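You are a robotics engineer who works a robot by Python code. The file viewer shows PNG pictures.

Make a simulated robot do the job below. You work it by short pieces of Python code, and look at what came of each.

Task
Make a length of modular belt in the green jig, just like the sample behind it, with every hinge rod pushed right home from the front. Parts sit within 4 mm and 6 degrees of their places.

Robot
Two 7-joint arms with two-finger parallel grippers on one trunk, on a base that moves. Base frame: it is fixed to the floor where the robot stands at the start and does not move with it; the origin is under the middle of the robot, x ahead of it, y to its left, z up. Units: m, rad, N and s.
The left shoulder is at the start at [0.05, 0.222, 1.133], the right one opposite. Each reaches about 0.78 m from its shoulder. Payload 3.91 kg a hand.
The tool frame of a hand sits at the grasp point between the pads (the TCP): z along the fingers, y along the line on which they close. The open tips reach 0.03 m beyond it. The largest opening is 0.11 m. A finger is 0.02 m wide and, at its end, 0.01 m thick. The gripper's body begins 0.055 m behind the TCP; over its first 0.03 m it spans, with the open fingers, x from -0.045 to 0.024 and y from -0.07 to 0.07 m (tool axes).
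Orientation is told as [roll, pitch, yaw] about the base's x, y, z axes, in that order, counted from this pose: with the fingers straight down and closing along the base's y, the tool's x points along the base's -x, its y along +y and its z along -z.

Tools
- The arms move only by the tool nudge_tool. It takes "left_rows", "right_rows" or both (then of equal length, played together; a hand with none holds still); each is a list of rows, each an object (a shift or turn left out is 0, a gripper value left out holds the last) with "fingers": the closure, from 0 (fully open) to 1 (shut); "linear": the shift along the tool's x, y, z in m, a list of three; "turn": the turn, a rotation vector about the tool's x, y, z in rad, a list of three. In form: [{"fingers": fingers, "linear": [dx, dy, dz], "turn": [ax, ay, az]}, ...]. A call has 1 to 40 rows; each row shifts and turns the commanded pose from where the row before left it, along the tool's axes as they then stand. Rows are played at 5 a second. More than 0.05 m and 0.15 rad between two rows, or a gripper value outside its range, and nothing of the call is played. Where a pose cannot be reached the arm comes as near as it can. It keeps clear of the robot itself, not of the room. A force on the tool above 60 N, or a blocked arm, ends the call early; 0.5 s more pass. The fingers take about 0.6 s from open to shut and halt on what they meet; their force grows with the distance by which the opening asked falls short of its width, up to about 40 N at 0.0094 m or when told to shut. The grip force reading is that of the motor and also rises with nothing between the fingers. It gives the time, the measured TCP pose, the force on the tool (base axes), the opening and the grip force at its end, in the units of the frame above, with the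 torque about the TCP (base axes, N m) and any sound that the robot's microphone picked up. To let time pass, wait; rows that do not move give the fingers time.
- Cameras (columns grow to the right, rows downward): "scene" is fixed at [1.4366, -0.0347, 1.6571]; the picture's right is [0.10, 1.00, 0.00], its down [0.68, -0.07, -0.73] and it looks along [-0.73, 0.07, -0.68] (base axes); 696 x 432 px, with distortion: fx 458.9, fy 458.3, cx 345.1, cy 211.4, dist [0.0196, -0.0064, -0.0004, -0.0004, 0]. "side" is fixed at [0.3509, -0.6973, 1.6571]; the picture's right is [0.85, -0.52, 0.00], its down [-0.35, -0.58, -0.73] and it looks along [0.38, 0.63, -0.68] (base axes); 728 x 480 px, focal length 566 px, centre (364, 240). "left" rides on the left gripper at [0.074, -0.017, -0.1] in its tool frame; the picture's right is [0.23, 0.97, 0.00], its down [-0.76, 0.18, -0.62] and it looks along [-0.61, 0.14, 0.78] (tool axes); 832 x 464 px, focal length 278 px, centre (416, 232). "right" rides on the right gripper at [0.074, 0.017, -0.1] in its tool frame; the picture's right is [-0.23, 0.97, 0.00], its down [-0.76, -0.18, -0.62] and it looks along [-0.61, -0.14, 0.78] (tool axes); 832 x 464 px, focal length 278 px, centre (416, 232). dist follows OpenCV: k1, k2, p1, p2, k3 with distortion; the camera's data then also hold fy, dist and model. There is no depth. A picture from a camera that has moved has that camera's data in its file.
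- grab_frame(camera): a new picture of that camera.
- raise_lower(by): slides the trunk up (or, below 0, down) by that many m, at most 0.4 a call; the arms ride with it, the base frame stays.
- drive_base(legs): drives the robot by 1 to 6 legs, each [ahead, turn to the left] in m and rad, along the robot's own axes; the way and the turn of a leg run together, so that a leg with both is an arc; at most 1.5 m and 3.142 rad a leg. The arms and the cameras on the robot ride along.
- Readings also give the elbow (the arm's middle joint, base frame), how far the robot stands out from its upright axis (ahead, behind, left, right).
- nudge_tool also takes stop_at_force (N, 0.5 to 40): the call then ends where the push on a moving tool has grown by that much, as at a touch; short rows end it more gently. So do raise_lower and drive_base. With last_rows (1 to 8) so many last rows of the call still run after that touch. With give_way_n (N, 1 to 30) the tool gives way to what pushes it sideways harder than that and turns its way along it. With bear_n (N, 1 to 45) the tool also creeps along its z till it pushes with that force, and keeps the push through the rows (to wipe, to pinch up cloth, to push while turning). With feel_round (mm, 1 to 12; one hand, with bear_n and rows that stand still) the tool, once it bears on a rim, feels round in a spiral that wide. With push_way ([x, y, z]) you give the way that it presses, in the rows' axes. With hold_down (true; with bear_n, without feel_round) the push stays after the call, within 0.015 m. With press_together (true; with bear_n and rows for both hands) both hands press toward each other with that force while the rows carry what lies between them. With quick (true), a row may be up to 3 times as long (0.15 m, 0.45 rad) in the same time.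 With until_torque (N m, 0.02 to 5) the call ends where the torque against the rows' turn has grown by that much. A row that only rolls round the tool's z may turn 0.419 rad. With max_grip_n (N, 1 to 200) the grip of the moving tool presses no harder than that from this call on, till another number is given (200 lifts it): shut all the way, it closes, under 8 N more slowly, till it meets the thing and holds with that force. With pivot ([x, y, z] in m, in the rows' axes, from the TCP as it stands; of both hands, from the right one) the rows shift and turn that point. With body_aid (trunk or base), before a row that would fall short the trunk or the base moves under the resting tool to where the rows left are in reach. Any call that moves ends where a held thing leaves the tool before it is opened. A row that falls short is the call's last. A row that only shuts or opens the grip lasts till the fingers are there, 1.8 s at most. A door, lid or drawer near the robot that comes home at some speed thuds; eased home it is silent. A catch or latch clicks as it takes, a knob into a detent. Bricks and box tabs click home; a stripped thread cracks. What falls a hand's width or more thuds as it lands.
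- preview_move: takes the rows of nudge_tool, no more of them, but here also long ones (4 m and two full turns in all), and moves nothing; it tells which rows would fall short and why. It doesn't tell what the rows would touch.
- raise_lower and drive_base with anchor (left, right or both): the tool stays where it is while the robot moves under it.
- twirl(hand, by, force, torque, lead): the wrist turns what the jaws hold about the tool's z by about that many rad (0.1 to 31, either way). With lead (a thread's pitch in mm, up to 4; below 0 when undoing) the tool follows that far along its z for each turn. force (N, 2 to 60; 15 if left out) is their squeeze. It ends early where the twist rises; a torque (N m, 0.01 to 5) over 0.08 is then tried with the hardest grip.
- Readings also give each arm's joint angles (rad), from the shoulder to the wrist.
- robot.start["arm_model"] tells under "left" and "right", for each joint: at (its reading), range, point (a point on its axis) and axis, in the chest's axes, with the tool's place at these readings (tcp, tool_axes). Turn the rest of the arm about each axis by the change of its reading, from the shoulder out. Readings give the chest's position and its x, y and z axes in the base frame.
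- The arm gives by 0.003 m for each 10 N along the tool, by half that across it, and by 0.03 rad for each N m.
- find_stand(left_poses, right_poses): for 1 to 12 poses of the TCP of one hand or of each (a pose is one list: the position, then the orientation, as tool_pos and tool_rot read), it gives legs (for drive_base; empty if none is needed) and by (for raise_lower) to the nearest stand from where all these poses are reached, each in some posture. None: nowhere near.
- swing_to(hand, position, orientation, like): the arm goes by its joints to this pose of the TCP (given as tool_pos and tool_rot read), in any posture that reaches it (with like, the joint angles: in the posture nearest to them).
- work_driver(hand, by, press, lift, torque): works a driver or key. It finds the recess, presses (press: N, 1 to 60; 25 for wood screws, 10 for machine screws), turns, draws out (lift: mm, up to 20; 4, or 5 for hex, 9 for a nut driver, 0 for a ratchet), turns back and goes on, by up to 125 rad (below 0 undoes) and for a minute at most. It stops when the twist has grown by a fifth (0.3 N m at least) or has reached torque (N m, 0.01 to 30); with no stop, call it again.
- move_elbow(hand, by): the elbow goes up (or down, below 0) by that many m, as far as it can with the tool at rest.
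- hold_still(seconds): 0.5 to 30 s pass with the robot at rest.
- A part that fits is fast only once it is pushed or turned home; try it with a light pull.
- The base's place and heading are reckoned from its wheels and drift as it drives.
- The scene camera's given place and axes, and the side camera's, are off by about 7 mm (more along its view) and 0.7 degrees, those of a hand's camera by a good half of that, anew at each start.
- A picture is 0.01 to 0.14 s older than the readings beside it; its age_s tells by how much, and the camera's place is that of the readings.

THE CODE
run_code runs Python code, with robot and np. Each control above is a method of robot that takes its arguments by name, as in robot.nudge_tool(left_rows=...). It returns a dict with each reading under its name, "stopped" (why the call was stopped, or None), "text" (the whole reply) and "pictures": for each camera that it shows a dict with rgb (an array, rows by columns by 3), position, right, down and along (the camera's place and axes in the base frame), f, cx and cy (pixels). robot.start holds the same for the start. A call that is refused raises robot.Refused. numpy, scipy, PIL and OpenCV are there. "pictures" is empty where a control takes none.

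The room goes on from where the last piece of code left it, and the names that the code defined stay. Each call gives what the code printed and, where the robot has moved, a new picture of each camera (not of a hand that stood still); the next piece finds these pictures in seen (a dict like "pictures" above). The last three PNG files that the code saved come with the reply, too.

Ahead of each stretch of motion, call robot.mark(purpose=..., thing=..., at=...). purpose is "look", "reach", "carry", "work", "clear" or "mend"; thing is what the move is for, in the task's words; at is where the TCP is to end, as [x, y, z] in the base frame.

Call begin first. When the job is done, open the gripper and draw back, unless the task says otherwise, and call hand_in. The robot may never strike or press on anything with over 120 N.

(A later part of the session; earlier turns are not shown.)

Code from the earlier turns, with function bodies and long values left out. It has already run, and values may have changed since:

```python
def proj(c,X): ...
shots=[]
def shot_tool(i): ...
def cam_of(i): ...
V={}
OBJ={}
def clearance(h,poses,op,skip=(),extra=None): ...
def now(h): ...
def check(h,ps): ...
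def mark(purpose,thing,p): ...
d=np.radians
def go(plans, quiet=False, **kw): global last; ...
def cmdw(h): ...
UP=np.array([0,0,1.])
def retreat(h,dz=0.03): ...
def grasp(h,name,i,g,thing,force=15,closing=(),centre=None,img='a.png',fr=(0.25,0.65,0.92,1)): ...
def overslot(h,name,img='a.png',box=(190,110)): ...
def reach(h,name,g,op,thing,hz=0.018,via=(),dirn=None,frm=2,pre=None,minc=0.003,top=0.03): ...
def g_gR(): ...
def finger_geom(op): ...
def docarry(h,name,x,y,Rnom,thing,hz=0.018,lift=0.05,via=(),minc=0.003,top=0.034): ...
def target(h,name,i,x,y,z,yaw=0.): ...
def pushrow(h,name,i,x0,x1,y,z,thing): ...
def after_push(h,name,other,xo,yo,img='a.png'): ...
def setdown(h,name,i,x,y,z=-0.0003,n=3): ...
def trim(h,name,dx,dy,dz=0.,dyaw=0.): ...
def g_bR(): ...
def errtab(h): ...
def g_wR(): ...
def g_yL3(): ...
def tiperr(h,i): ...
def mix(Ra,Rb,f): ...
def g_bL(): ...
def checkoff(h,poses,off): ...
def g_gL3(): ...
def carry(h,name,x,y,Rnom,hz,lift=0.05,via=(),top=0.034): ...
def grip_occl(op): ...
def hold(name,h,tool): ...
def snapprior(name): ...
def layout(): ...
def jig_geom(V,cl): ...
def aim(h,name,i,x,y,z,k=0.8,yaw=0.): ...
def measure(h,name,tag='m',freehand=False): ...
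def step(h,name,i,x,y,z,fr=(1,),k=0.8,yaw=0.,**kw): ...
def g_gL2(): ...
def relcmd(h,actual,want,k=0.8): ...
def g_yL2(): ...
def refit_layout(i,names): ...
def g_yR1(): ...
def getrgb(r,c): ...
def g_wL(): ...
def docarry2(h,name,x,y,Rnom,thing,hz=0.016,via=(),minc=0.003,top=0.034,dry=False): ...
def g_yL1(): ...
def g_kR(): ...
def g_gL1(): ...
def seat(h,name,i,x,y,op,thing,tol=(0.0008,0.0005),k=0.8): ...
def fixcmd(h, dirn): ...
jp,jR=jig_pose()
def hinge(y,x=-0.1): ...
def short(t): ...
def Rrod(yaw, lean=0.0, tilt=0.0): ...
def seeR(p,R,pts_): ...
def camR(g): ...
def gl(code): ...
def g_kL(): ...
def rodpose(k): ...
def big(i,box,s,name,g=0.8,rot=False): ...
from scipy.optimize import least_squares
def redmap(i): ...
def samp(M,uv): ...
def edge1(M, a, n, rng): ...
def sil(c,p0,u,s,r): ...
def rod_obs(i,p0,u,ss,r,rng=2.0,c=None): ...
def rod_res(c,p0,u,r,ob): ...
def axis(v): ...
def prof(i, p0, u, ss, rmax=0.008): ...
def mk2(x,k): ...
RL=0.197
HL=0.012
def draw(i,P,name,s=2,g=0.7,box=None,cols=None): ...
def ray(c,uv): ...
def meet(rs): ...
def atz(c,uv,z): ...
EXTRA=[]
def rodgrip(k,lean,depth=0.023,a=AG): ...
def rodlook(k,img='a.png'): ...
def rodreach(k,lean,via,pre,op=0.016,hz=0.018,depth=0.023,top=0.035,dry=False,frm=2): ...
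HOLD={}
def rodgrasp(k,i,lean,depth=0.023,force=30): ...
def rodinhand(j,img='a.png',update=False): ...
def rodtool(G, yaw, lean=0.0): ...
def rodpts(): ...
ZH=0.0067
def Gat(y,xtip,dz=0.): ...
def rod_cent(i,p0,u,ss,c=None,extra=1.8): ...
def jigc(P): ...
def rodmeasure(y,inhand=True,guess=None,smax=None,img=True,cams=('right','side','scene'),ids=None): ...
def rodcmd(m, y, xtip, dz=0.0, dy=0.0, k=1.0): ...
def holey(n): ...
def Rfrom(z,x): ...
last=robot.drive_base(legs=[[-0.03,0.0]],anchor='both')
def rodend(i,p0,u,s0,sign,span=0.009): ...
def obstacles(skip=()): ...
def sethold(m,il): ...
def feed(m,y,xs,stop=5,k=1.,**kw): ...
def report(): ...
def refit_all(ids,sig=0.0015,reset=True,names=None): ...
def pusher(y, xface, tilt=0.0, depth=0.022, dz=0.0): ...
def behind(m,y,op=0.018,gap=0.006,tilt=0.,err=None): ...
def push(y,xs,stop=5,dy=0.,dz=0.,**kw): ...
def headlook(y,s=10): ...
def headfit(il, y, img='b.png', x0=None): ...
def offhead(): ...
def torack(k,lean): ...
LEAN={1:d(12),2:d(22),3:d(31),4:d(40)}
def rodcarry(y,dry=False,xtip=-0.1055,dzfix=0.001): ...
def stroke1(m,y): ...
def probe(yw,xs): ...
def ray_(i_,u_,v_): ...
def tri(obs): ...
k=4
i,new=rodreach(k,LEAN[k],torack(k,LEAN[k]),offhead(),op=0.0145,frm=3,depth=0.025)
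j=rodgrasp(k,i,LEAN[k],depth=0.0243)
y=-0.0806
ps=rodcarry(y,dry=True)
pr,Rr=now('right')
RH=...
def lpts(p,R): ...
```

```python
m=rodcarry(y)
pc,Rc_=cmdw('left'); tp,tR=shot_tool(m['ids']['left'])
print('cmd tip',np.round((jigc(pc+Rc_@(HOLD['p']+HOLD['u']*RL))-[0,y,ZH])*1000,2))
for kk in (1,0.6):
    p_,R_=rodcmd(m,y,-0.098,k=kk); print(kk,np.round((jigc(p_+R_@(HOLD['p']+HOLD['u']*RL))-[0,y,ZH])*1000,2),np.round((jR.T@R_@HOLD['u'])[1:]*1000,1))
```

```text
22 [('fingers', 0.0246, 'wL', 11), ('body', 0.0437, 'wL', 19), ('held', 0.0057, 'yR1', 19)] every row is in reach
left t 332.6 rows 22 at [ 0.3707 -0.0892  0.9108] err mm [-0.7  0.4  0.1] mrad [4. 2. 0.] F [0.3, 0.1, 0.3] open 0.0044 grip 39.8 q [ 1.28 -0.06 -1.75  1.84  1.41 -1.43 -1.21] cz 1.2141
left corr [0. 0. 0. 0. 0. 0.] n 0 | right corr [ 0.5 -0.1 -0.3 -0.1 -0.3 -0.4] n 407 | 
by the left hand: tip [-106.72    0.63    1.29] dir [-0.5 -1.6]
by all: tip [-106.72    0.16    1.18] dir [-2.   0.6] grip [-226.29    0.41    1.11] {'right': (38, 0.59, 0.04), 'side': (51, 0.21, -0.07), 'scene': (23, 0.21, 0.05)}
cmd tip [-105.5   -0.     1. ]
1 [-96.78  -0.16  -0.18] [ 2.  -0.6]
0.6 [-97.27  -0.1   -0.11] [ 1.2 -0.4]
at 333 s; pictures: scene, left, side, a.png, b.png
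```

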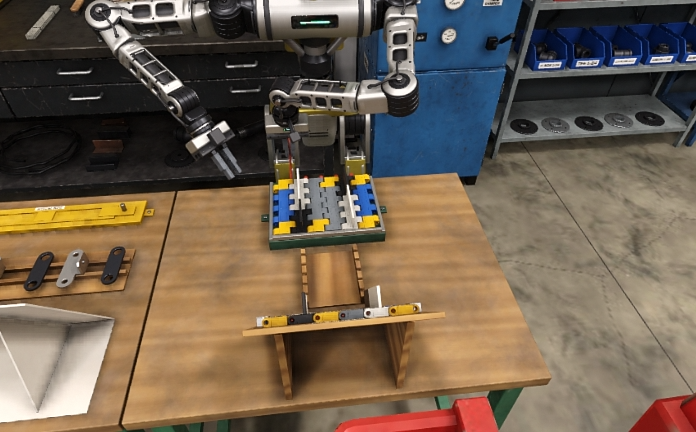

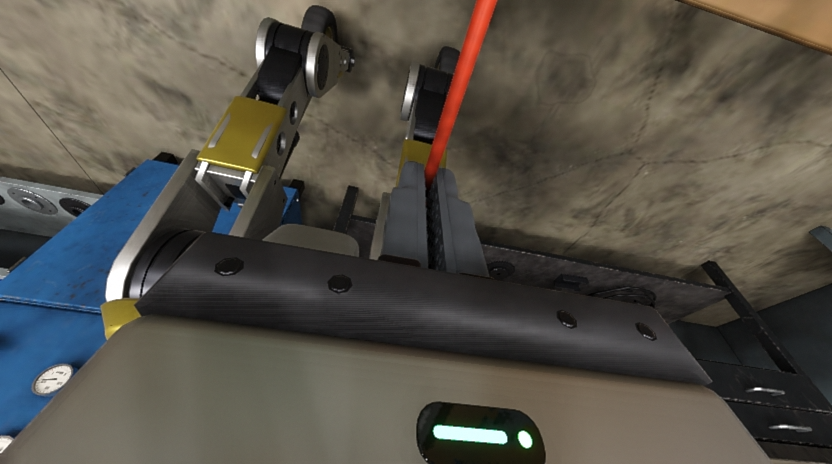

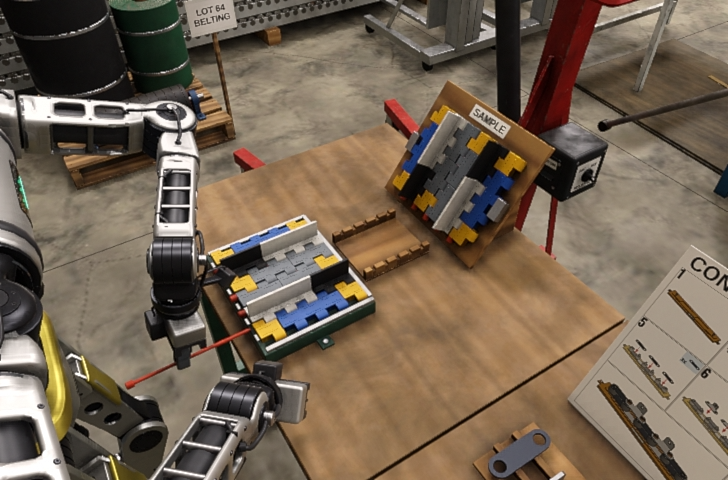

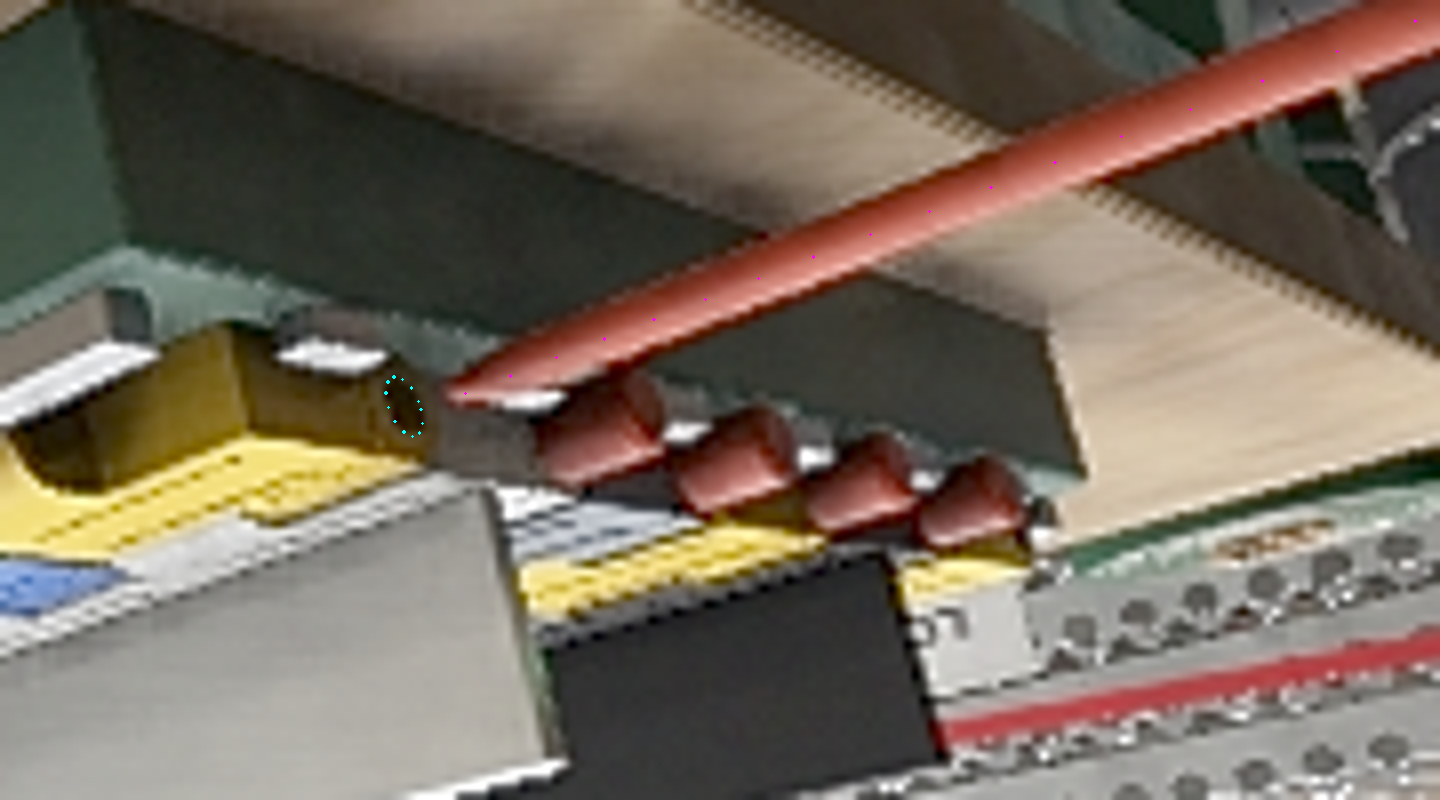

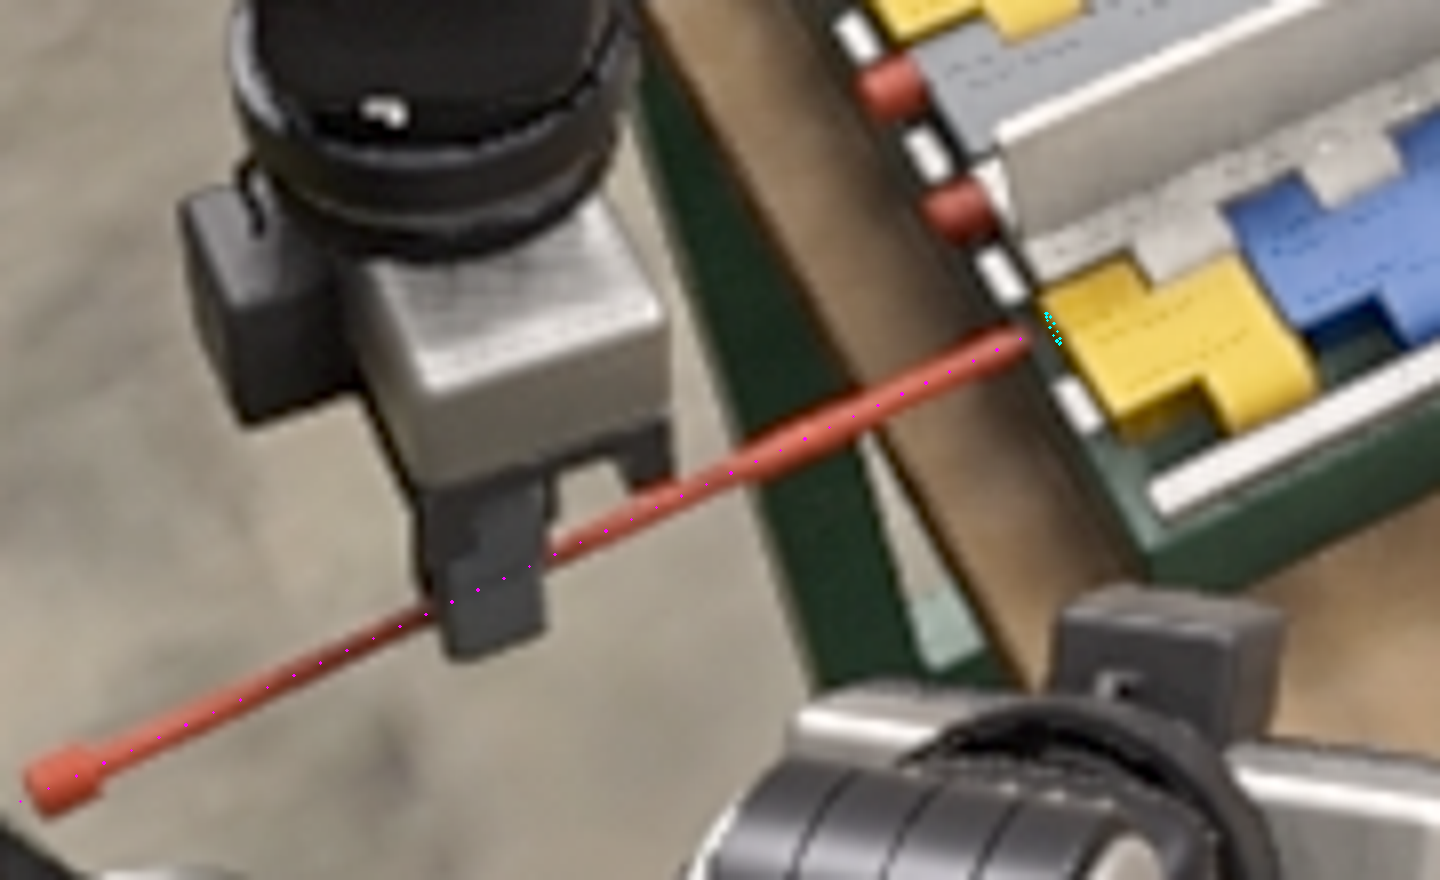

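```python
xt=-0.1200+(RL-HOLD['s'])
print(check('left',[list(rodcmd(m,y,x_))+[None] for x_ in (-0.1035,-0.098,-0.085,-0.06,-0.035,xt-0.012,xt)]+[list(pusher(y,x_))+[None] for x_ in (-0.16,-0.21,-0.16,-0.104)]))
m=stroke1(m,y); print(last['stopped'])
```

```text
every row is in reach
left t 337.4 rows 8 at [ 0.4772 -0.0881  0.9092] err mm [-0.5 -0.1 -0.4] mrad [ 4.  1. -2.] F [0.3, -0.2, 0.6] open 0.0044 grip 40.1 q [ 1.31 -0.01 -1.69  1.53  1.49 -1.45 -1.57] cz 1.2141
[] [-0.01, 0.01, -0.02]
left corr [ 0.9 -0.1 -2.   0.8 -0.5  0.2] n 634 | right corr [ 0.6 -0.  -0.4 -0.3 -0.3 -0.5] n 305 | 
by the left hand: tip [ 0.14 -0.1  -0.48] dir [-2.5 -1.8]
by all: tip [ 0.14 -0.04  0.27] dir [-2.4  3.9] grip [-119.42    0.24   -0.19] {'right': (19, 0.27, 0.0), 'side': (18, 0.05, -0.03)}
None
at 337 s; pictures: scene, left, side, a.png, b.png
```

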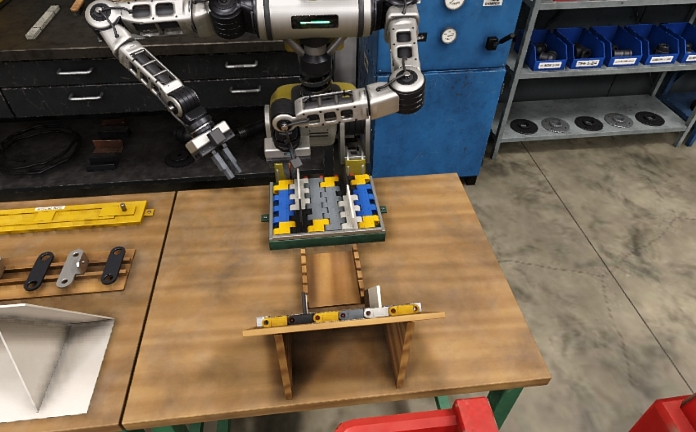

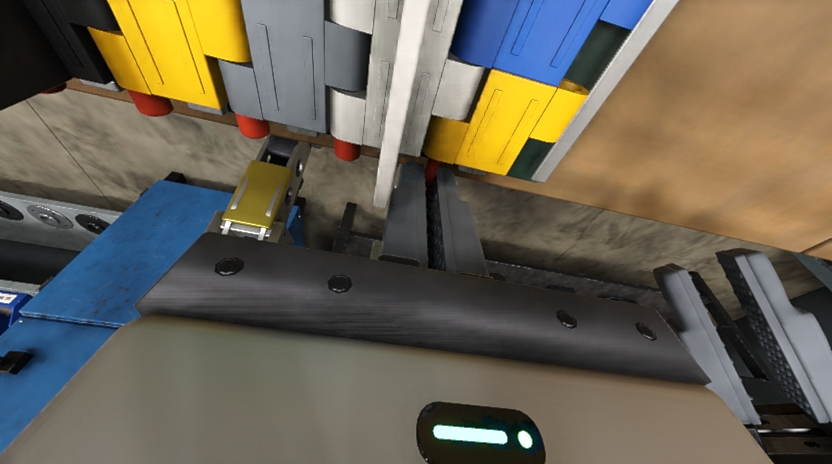

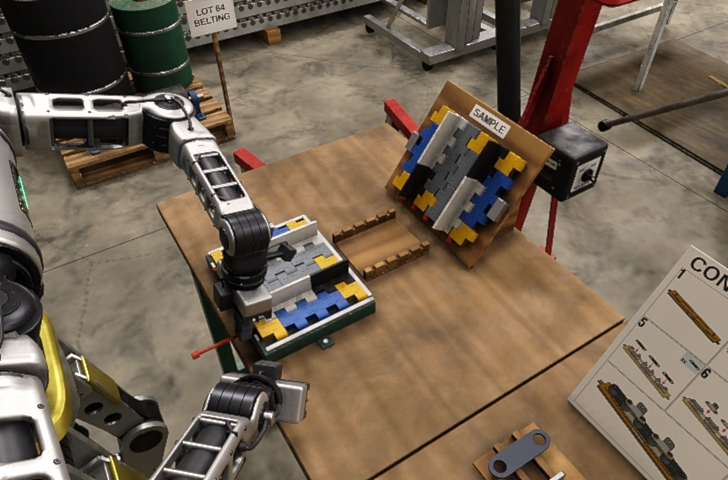

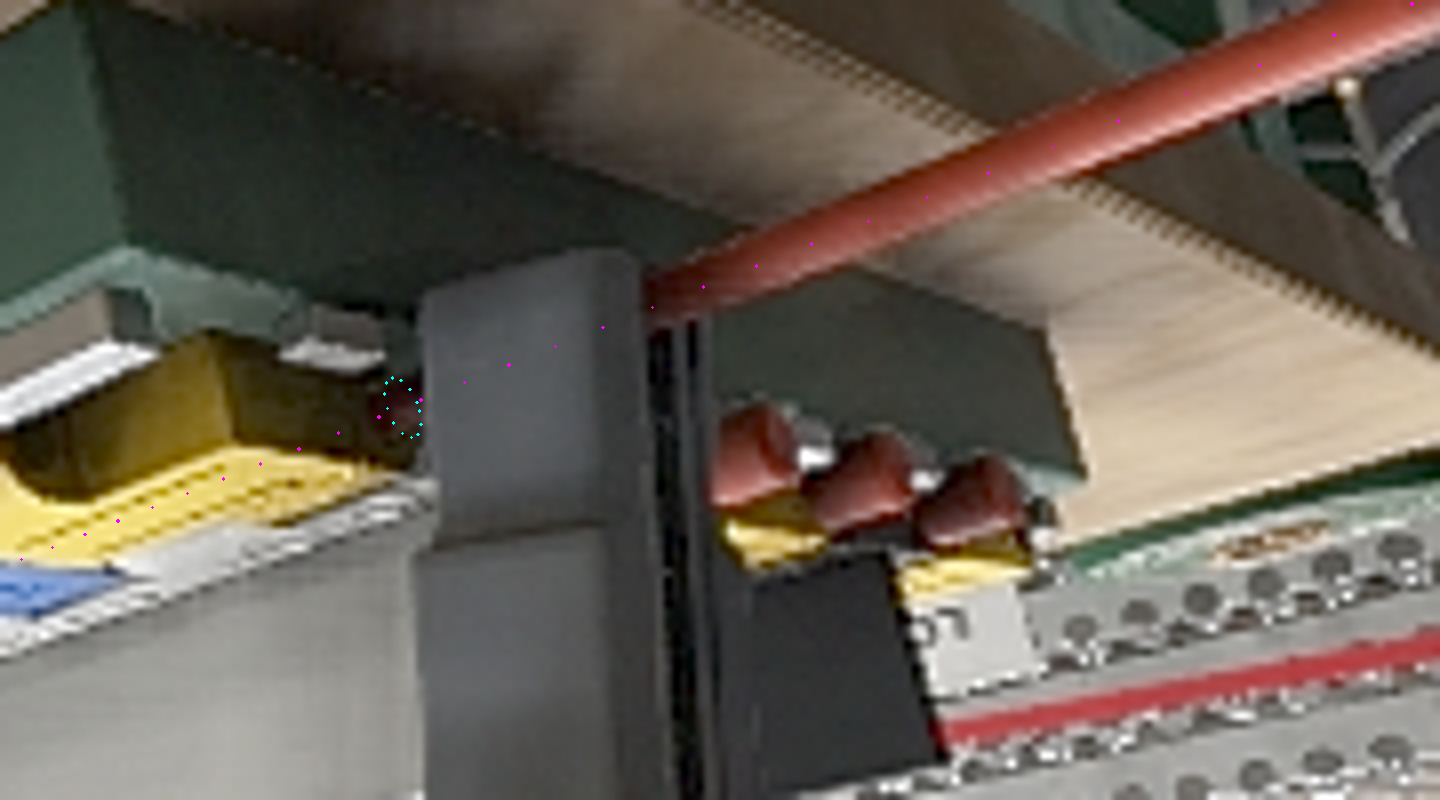

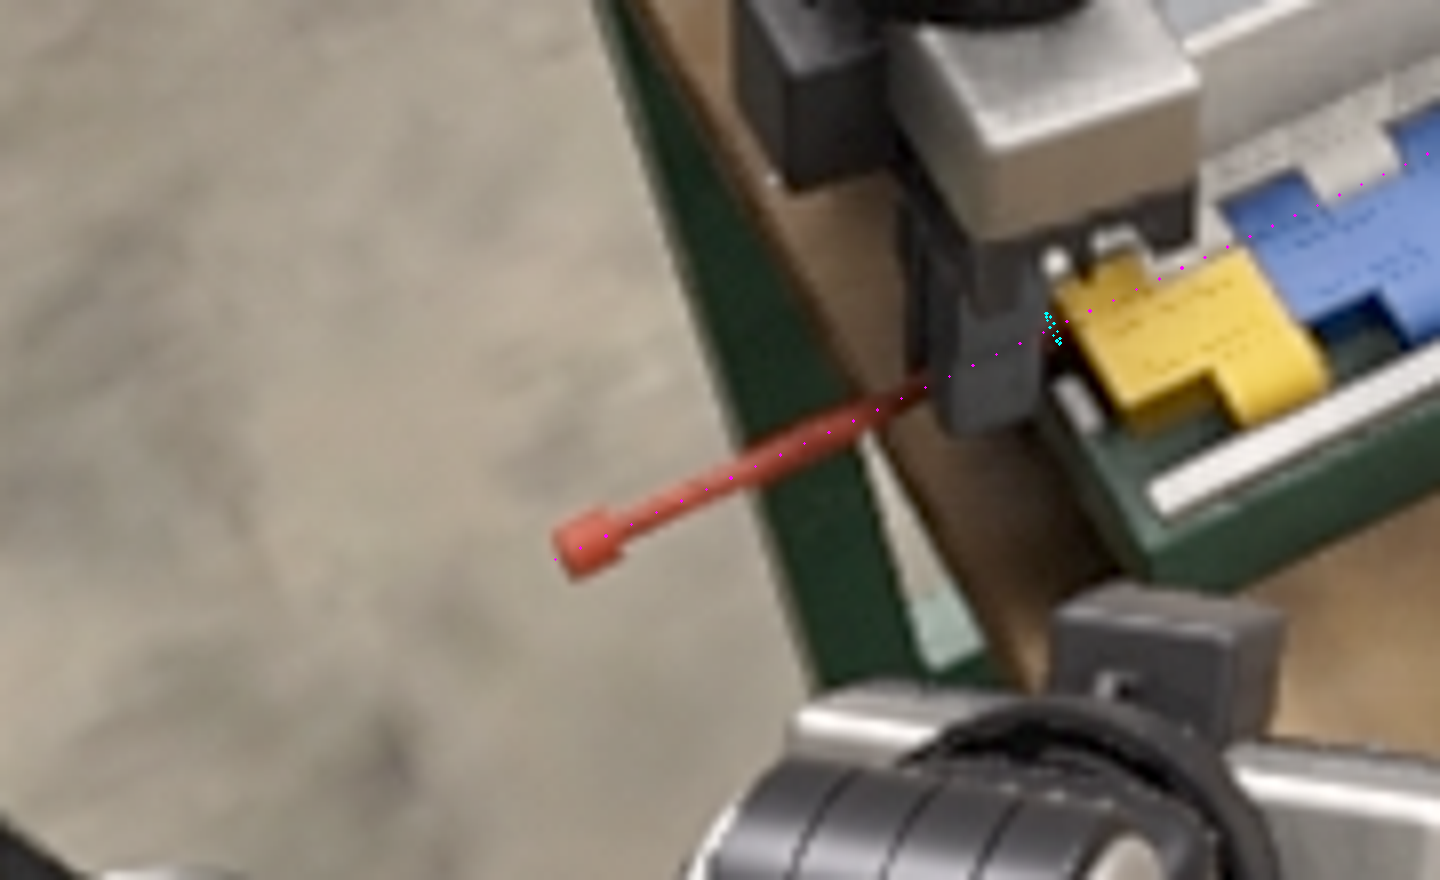

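```python
xh=behind(m,y)
push(y,(-0.205,-0.19,-0.16,-0.13,-0.117,-0.113,-0.1105,-0.1085,-0.1065,-0.1040),stop=12,dz=-0.0015)
print(last['stopped'])
ids=headlook(y); refit_all(ids,sig=0.001); print(headfit(ids['left'],y)); print([holey(n) for n in range(5)])
```

```text
head end at -208.9 err [ 0.   0.6 -0.2]
7 every row is in reach
left t 340.0 rows 7 at [ 0.3646 -0.0905  0.9087] err mm [-2.7 -0.4  1. ] mrad [1. 1. 0.] F [-0.7, -0.3, -0.5] open 0.0 grip 25.8 q [ 1.32 -0.11 -1.81  1.92  1.26 -1.46 -1.04] cz 1.2135
left t 345.2 rows 10 at [ 0.4727 -0.0884  0.9059] err mm [-5.4 -0.2 -0.3] mrad [ 1. 11.  1.] F [-7.6, 0.3, -0.3] open 0.0 grip 25.4 q [ 1.36 -0.02 -1.76  1.65  1.36 -1.4  -1.42] cz 1.2133
[] face at -109.5
None
n 2457 median |r| 0.21 px
yL2(+1.9,+1.0,+4) bL(+2.1,+0.7,-1) yL3(+0.9,+0.1,+4) kL(+2.0,+0.3,+4) wR(+1.2,+0.4,-2) yL1(+2.8,-0.3,-1) gL2(+1.9,-0.5,-9) gL3(+0.9,+0.9,+10) gL1(+2.8,-0.7,-0) gR(+2.3,-0.2,-5) yR3(+1.1,+0.2,-5) wL(+2.0,-0.6,+5) kR(+1.0,+0.4,+7) yR1(+3.0,-0.8,+0) bR(+1.9,-0.5,+2) yR2(+0.8,+0.6,-3) 
[array([ 0.3, -0.4,  0.5,  1.1, -0.1,  0.5]), array([-0.2,  0.3, -0.6,  0.3, -0.5, -0.6])]
-0.10799999999999951
[np.float64(0.08015331023297072), np.float64(0.039681462658553886), np.float64(-0.0006633665824991637), np.float64(-0.04083624113341792), np.float64(-0.08078426119237975)]
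at 345 s; pictures: scene, left, side, a.png, b.png
```

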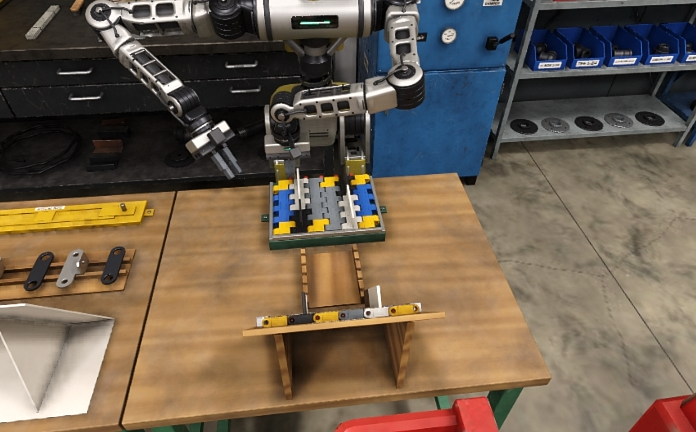

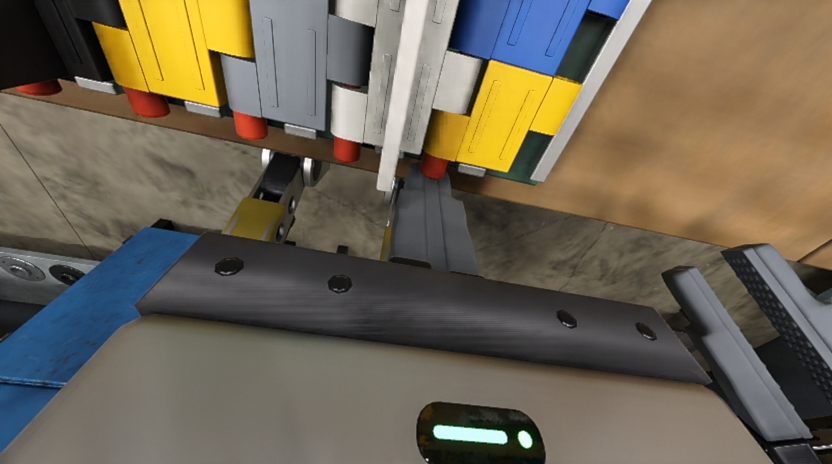

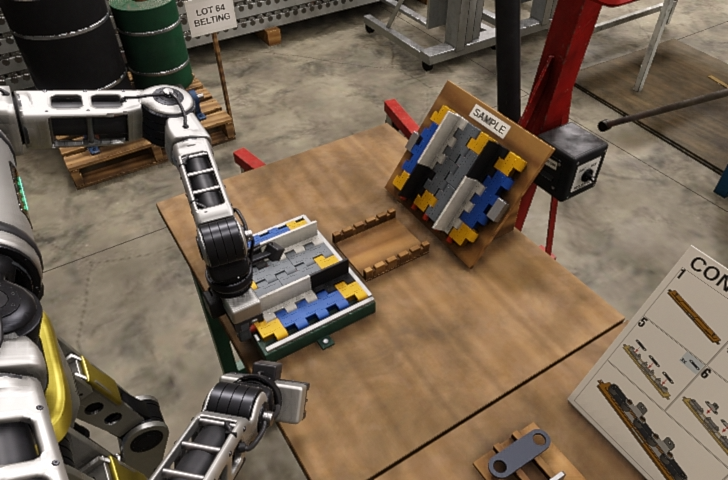

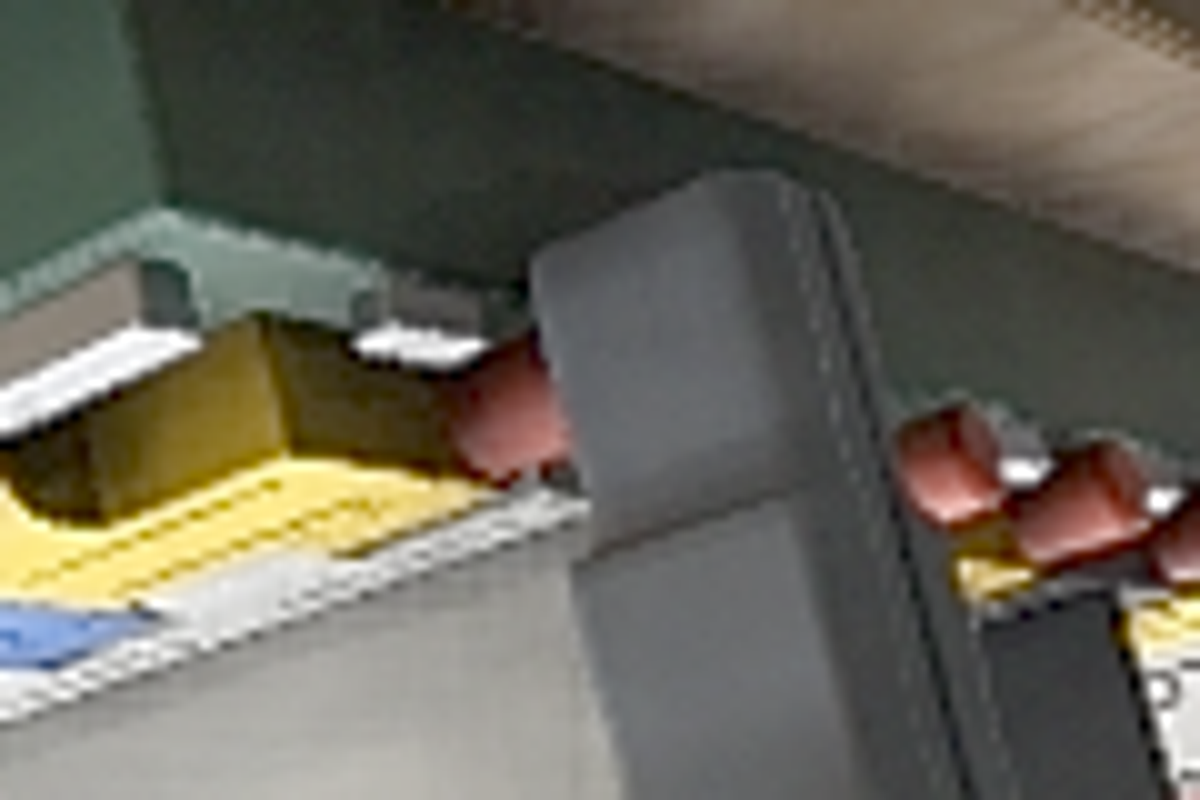

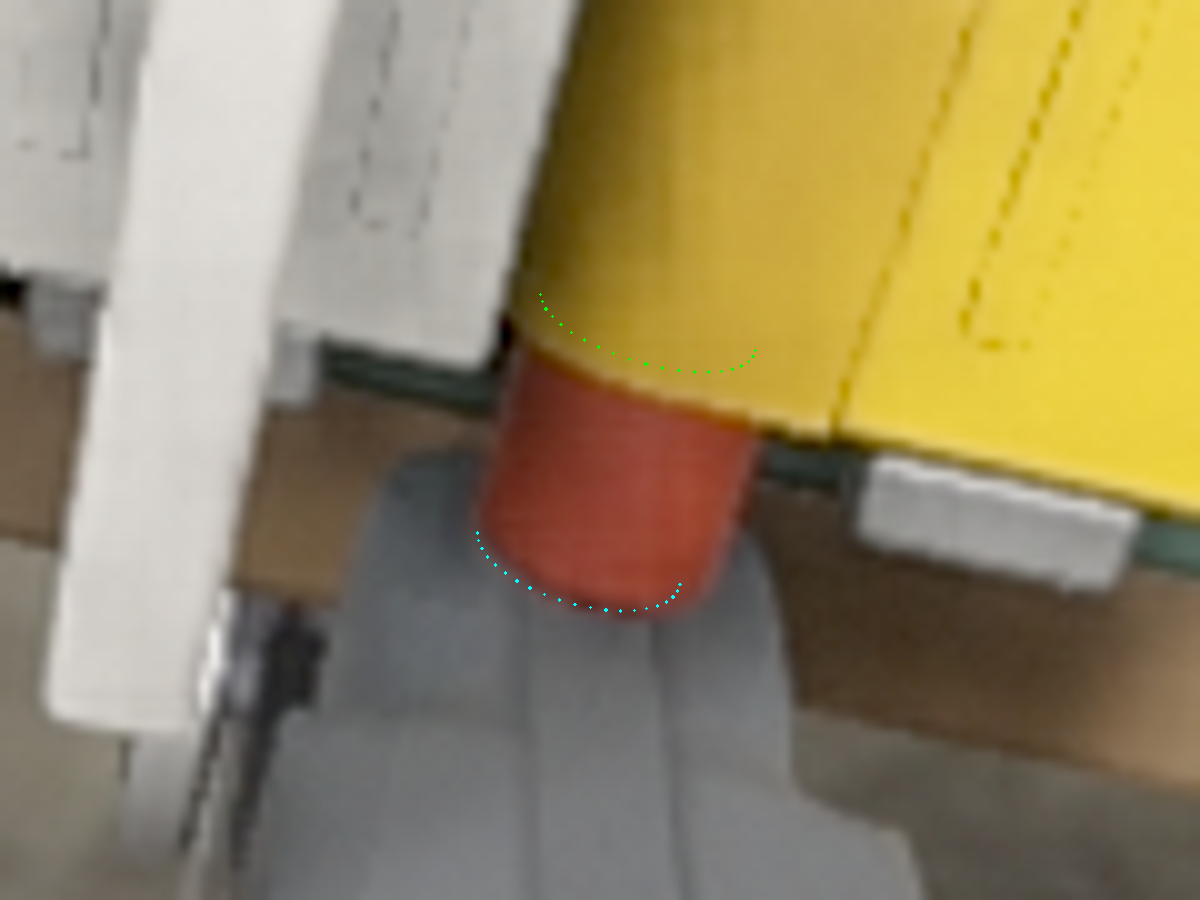

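```python
from PIL import Image
print(shots[216].keys(), list(OBJ)[:40])
def crop_(i_,box,s,g=0.6):
    im=shots[i_]['rgb'] if 'rgb' in shots[i_] else shots[i_]['pic']['rgb']
    a=(255*(np.asarray(im)/255.)**g).astype('uint8')
    return Image.fromarray(a).crop(box).resize(((box[2]-box[0])*s,(box[3]-box[1])*s),Image.BICUBIC)
A=[crop_(216,(530,45,600,105),8),crop_(215,(515,40,585,100),8),crop_(202,(575,55,645,115),8),crop_(216,(485,120,555,180),8),crop_(188,(630,75,700,135),8),crop_(187,(610,65,680,125),8)]
W=Image.new('RGB',(560*3,480*2))
for n_,a in enumerate(A): W.paste(a,((n_%3)*560,(n_//3)*480))
W.save('a.png')
crop_(ids['left'],(0,40,480,200),3).save('b.png')
```

```text
dict_keys(['position', 'right', 'down', 'along', 'f', 'cx', 'cy', 'age_s', 'rgb', 'name', 'tag', 'stand', 'r', 'objs', 'tool', 'skip', 'f32']) ['yL1', 'yL2', 'yL3', 'yR1', 'yR2', 'yR3', 'gL1', 'gL2', 'gL3', 'gR', 'bL', 'bR', 'wL', 'wR', 'kL', 'kR', 'jig', 'fing']
at 345 s; pictures: a.png, b.png
```

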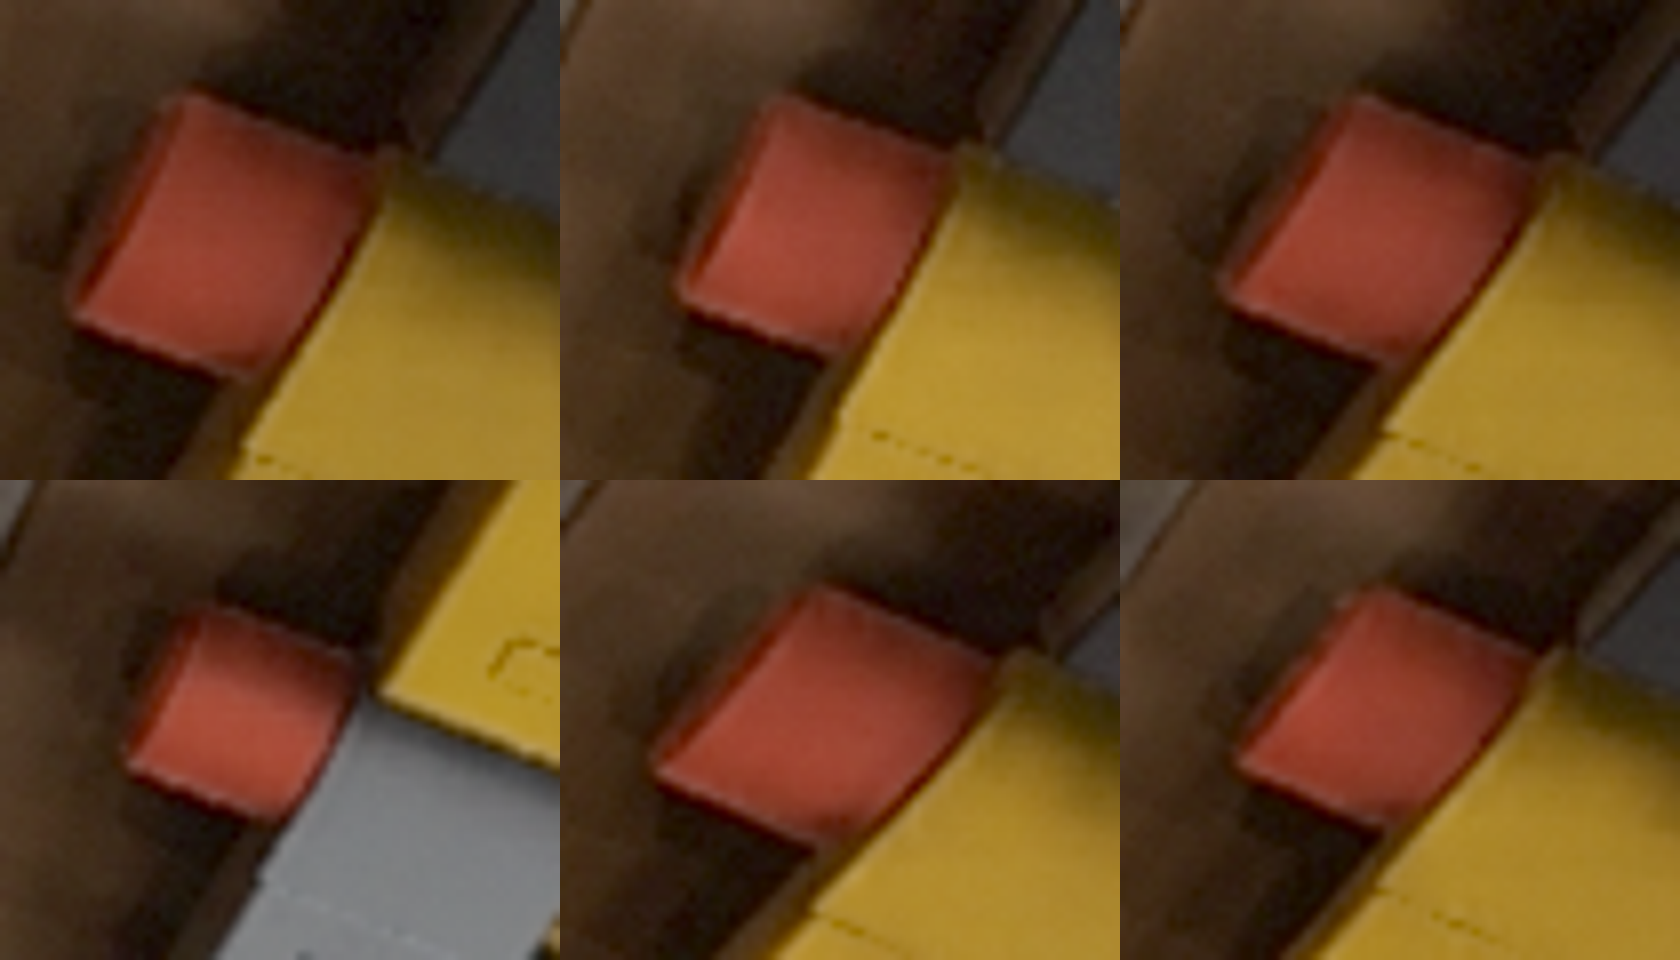

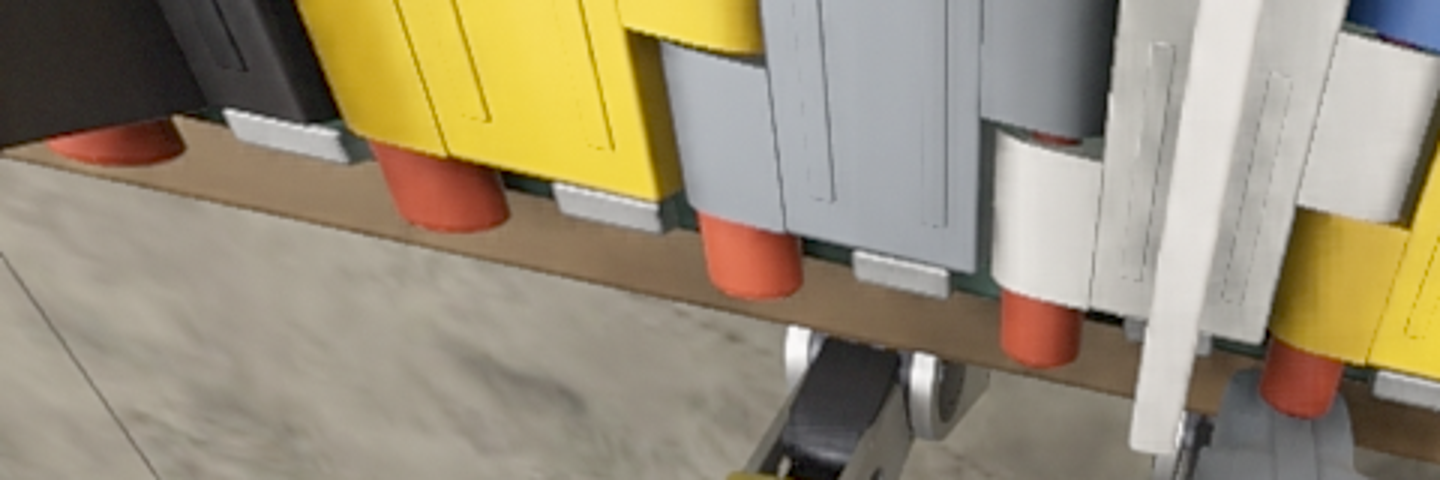

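```python
il=ids['left']; c=cam_of(il); M=redmap(il); ey=jR[:,1]; P=[]
for n_ in range(5):
    yy=holey(n_); front=['kL','yL1','gL1','wL','yR1'][n_]
    # rim of the end face: the top point of the head as seen from the camera
    xs=np.arange(-0.120,-0.10,0.0001); v=samp(M,proj(c,np.array([hinge(yy,x_)+UP*0.005 for x_ in xs])))
    red=np.where(v>0.5*np.percentile(v,90))[0]; xe=xs[red[0]] if len(red) else np.nan
    print(n_,front,'head end',round(xe*1000,1),'module x',np.round(V[OBJ[front]['key']]*1000,1))
    P.append([hinge(yy,xe)+0.005*(ey*np.cos(a)+UP*np.sin(a)) for a in np.arange(0,3.15,0.15)])
draw(il,P,'a.png',3,0.6,(0,40,480,200))
report()
```

```text
0 kL head end -109.1 module x [-58.   60.3   3.6]
1 yL1 head end -107.9 module x [-77.2  19.7  -1.1]
2 gL1 head end -108.1 module x [-57.2 -20.7  -0.3]
3 wL head end -109.0 module x [-38.  -60.6   4.5]
4 yR1 head end -107.7 module x [ -77.  -100.8    0.5]
yL2(+1.9,+1.0,+4) bL(+2.1,+0.7,-1) yL3(+0.9,+0.1,+4) kL(+2.0,+0.3,+4) wR(+1.2,+0.4,-2) yL1(+2.8,-0.3,-1) gL2(+1.9,-0.5,-9) gL3(+0.9,+0.9,+10) gL1(+2.8,-0.7,-0) gR(+2.3,-0.2,-5) yR3(+1.1,+0.2,-5) wL(+2.0,-0.6,+5) kR(+1.0,+0.4,+7) yR1(+3.0,-0.8,+0) bR(+1.9,-0.5,+2) yR2(+0.8,+0.6,-3)
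at 345 s; pictures: a.png
```

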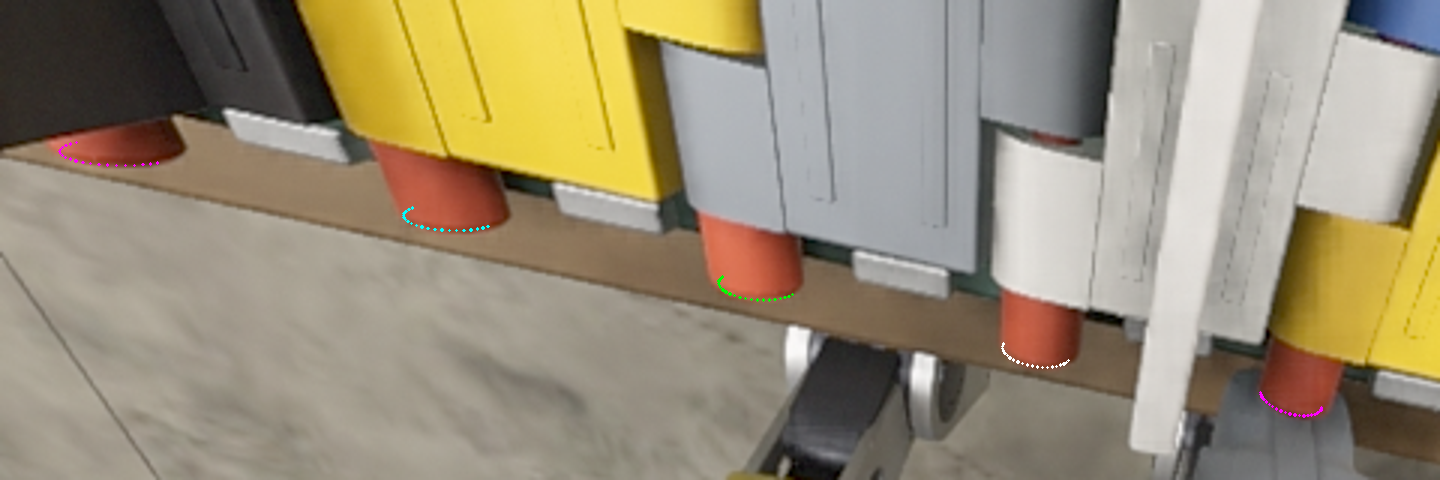

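```python
pc,Rc_=cmdw('left'); pr,Rr=cmdw('right'); ex=jR[:,0]
L=[pc-ex*0.012,pc-ex*0.028+UP*0.008,pc-ex*0.044+UP*0.035+np.array([0,0.012,0])]
endL=np.array([0.39,0.09,1.03]); endR=pr+np.array([-0.05,-0.04,0.085])
for f_ in (0.2,0.42,0.64,0.83,0.95,1.0): L.append(L[2]+(endL-L[2])*f_)
n_=len(L); sm=lambda t:t*t*(3-2*t)
psL=[[p_,Rc_,f_] for p_,f_ in zip(L,[1.0,1.0,0.85,0.6,0.35,0.1,0.,0.,0.])]
psR=[[pr+(endR-pr)*sm((i_+1)/n_),Rr,f_] for i_,f_ in enumerate([0.85,0.85,0.75,0.55,0.35,0.1,0.,0.,0.])]
print([round(float(np.linalg.norm(b-a)),3) for a,b in zip([pc]+L[:-1],L)])
tl=check('left',psL); tr=check('right',psR); cl=clearance('left',psL[2:],0.11); cr=clearance('right',psR[2:],0.11); print(tl,tr,cl,cr)
assert tl.startswith('every') and tr.startswith('every') and min(x_[1] for x_ in cl+cr)>0.01
mark('clear','modular belt',endL); go({'left':psL,'right':psR}); print(last['stopped'],last['left_opening'],last['right_opening'])
```

```text
[0.012, 0.018, 0.033, 0.039, 0.043, 0.043, 0.037, 0.023, 0.01]
every row is in reach right hand would fall short: row 8 (row 8: joint 4 at its end (1 is at the shoulder); short by 0.01 m and 0.0 rad; the last pose is in reach with the trunk moved by -0.15 m; with body_aid the robot looks for a place from which the rows are in reach) [('fingers', 0.0418, 'head2', 0), ('body', 0.076, 'wL', 0)] [('fingers', 0.0736, 'bench', 0), ('body', 0.1192, 'bench', 0)]
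Traceback (most recent call last):
  File "code182", line 10, in <module>
    assert tl.startswith('every') and tr.startswith('every') and min(x_[1] for x_ in cl+cr)>0.01
           ^^^^^^^^^^^^^^^^^^^^^^^^^^^^^^^^^^^^^^^^^^^^^^^^^^^^^^^^^^^^^^^^^^^^^^^^^^^^^^^^^^^^^
AssertionError
at 345 s; pictures: scene, side
```

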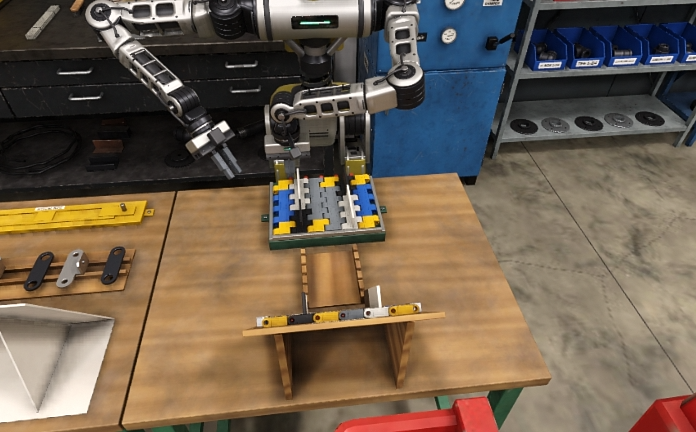

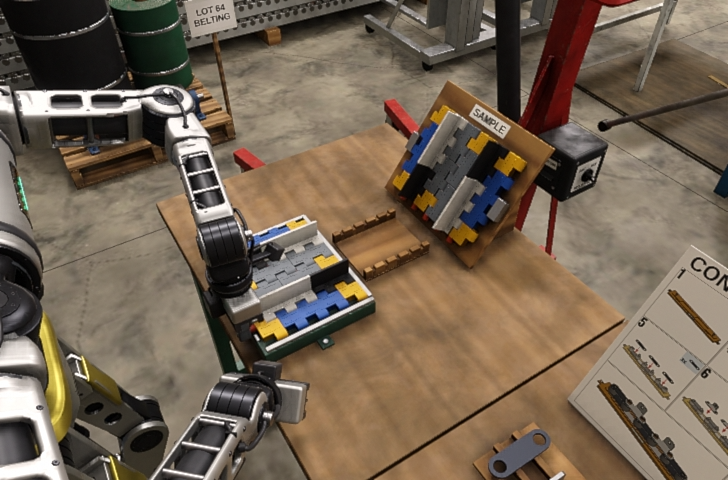

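```python
endR=pr+np.array([0.0,-0.05,0.06])
psR=[[pr+(endR-pr)*sm((i_+1)/n_),Rr,f_] for i_,f_ in enumerate([0.85,0.85,0.75,0.55,0.35,0.1,0.,0.,0.])]
tl=check('left',psL); tr=check('right',psR); cl=clearance('left',psL[2:],0.11); cr=clearance('right',psR[2:],0.11); print(tl,tr,cl,cr)
assert tl.startswith('every') and tr.startswith('every') and min(x_[1] for x_ in cl+cr)>0.01
mark('clear','modular belt',endL); go({'left':psL,'right':psR}); print(last['stopped'],last['left_opening'],last['right_opening'])
```

```text
every row is in reach every row is in reach [('fingers', 0.0418, 'head2', 0), ('body', 0.076, 'wL', 0)] [('fingers', 0.0671, 'bench', 0), ('body', 0.1065, 'bench', 0)]
left t 347.5 rows 9 at [0.3898 0.089  1.0294] err mm [-0.2 -1.  -0.6] mrad [-0.  2.  4.] F [-1.1, 0.9, 0.0] open 0.1101 grip 0.1 q [ 1.59  0.58 -1.56  2.48  1.59 -1.57 -1.22] cz 1.2143
right t 347.5 rows 9 at [ 0.471  -0.2942  0.9907] err mm [ 2.1  0.5 -0.2] mrad [ 2.  1. -7.] F [0.5, -0.7, 0.9] open 0.11 grip 0.1 q [ 1.18  1.82 -1.57  2.35  1.72 -0.59 -0.53] cz 1.2143
None 0.1101 0.11
at 347 s; pictures: scene, right, left, side
```

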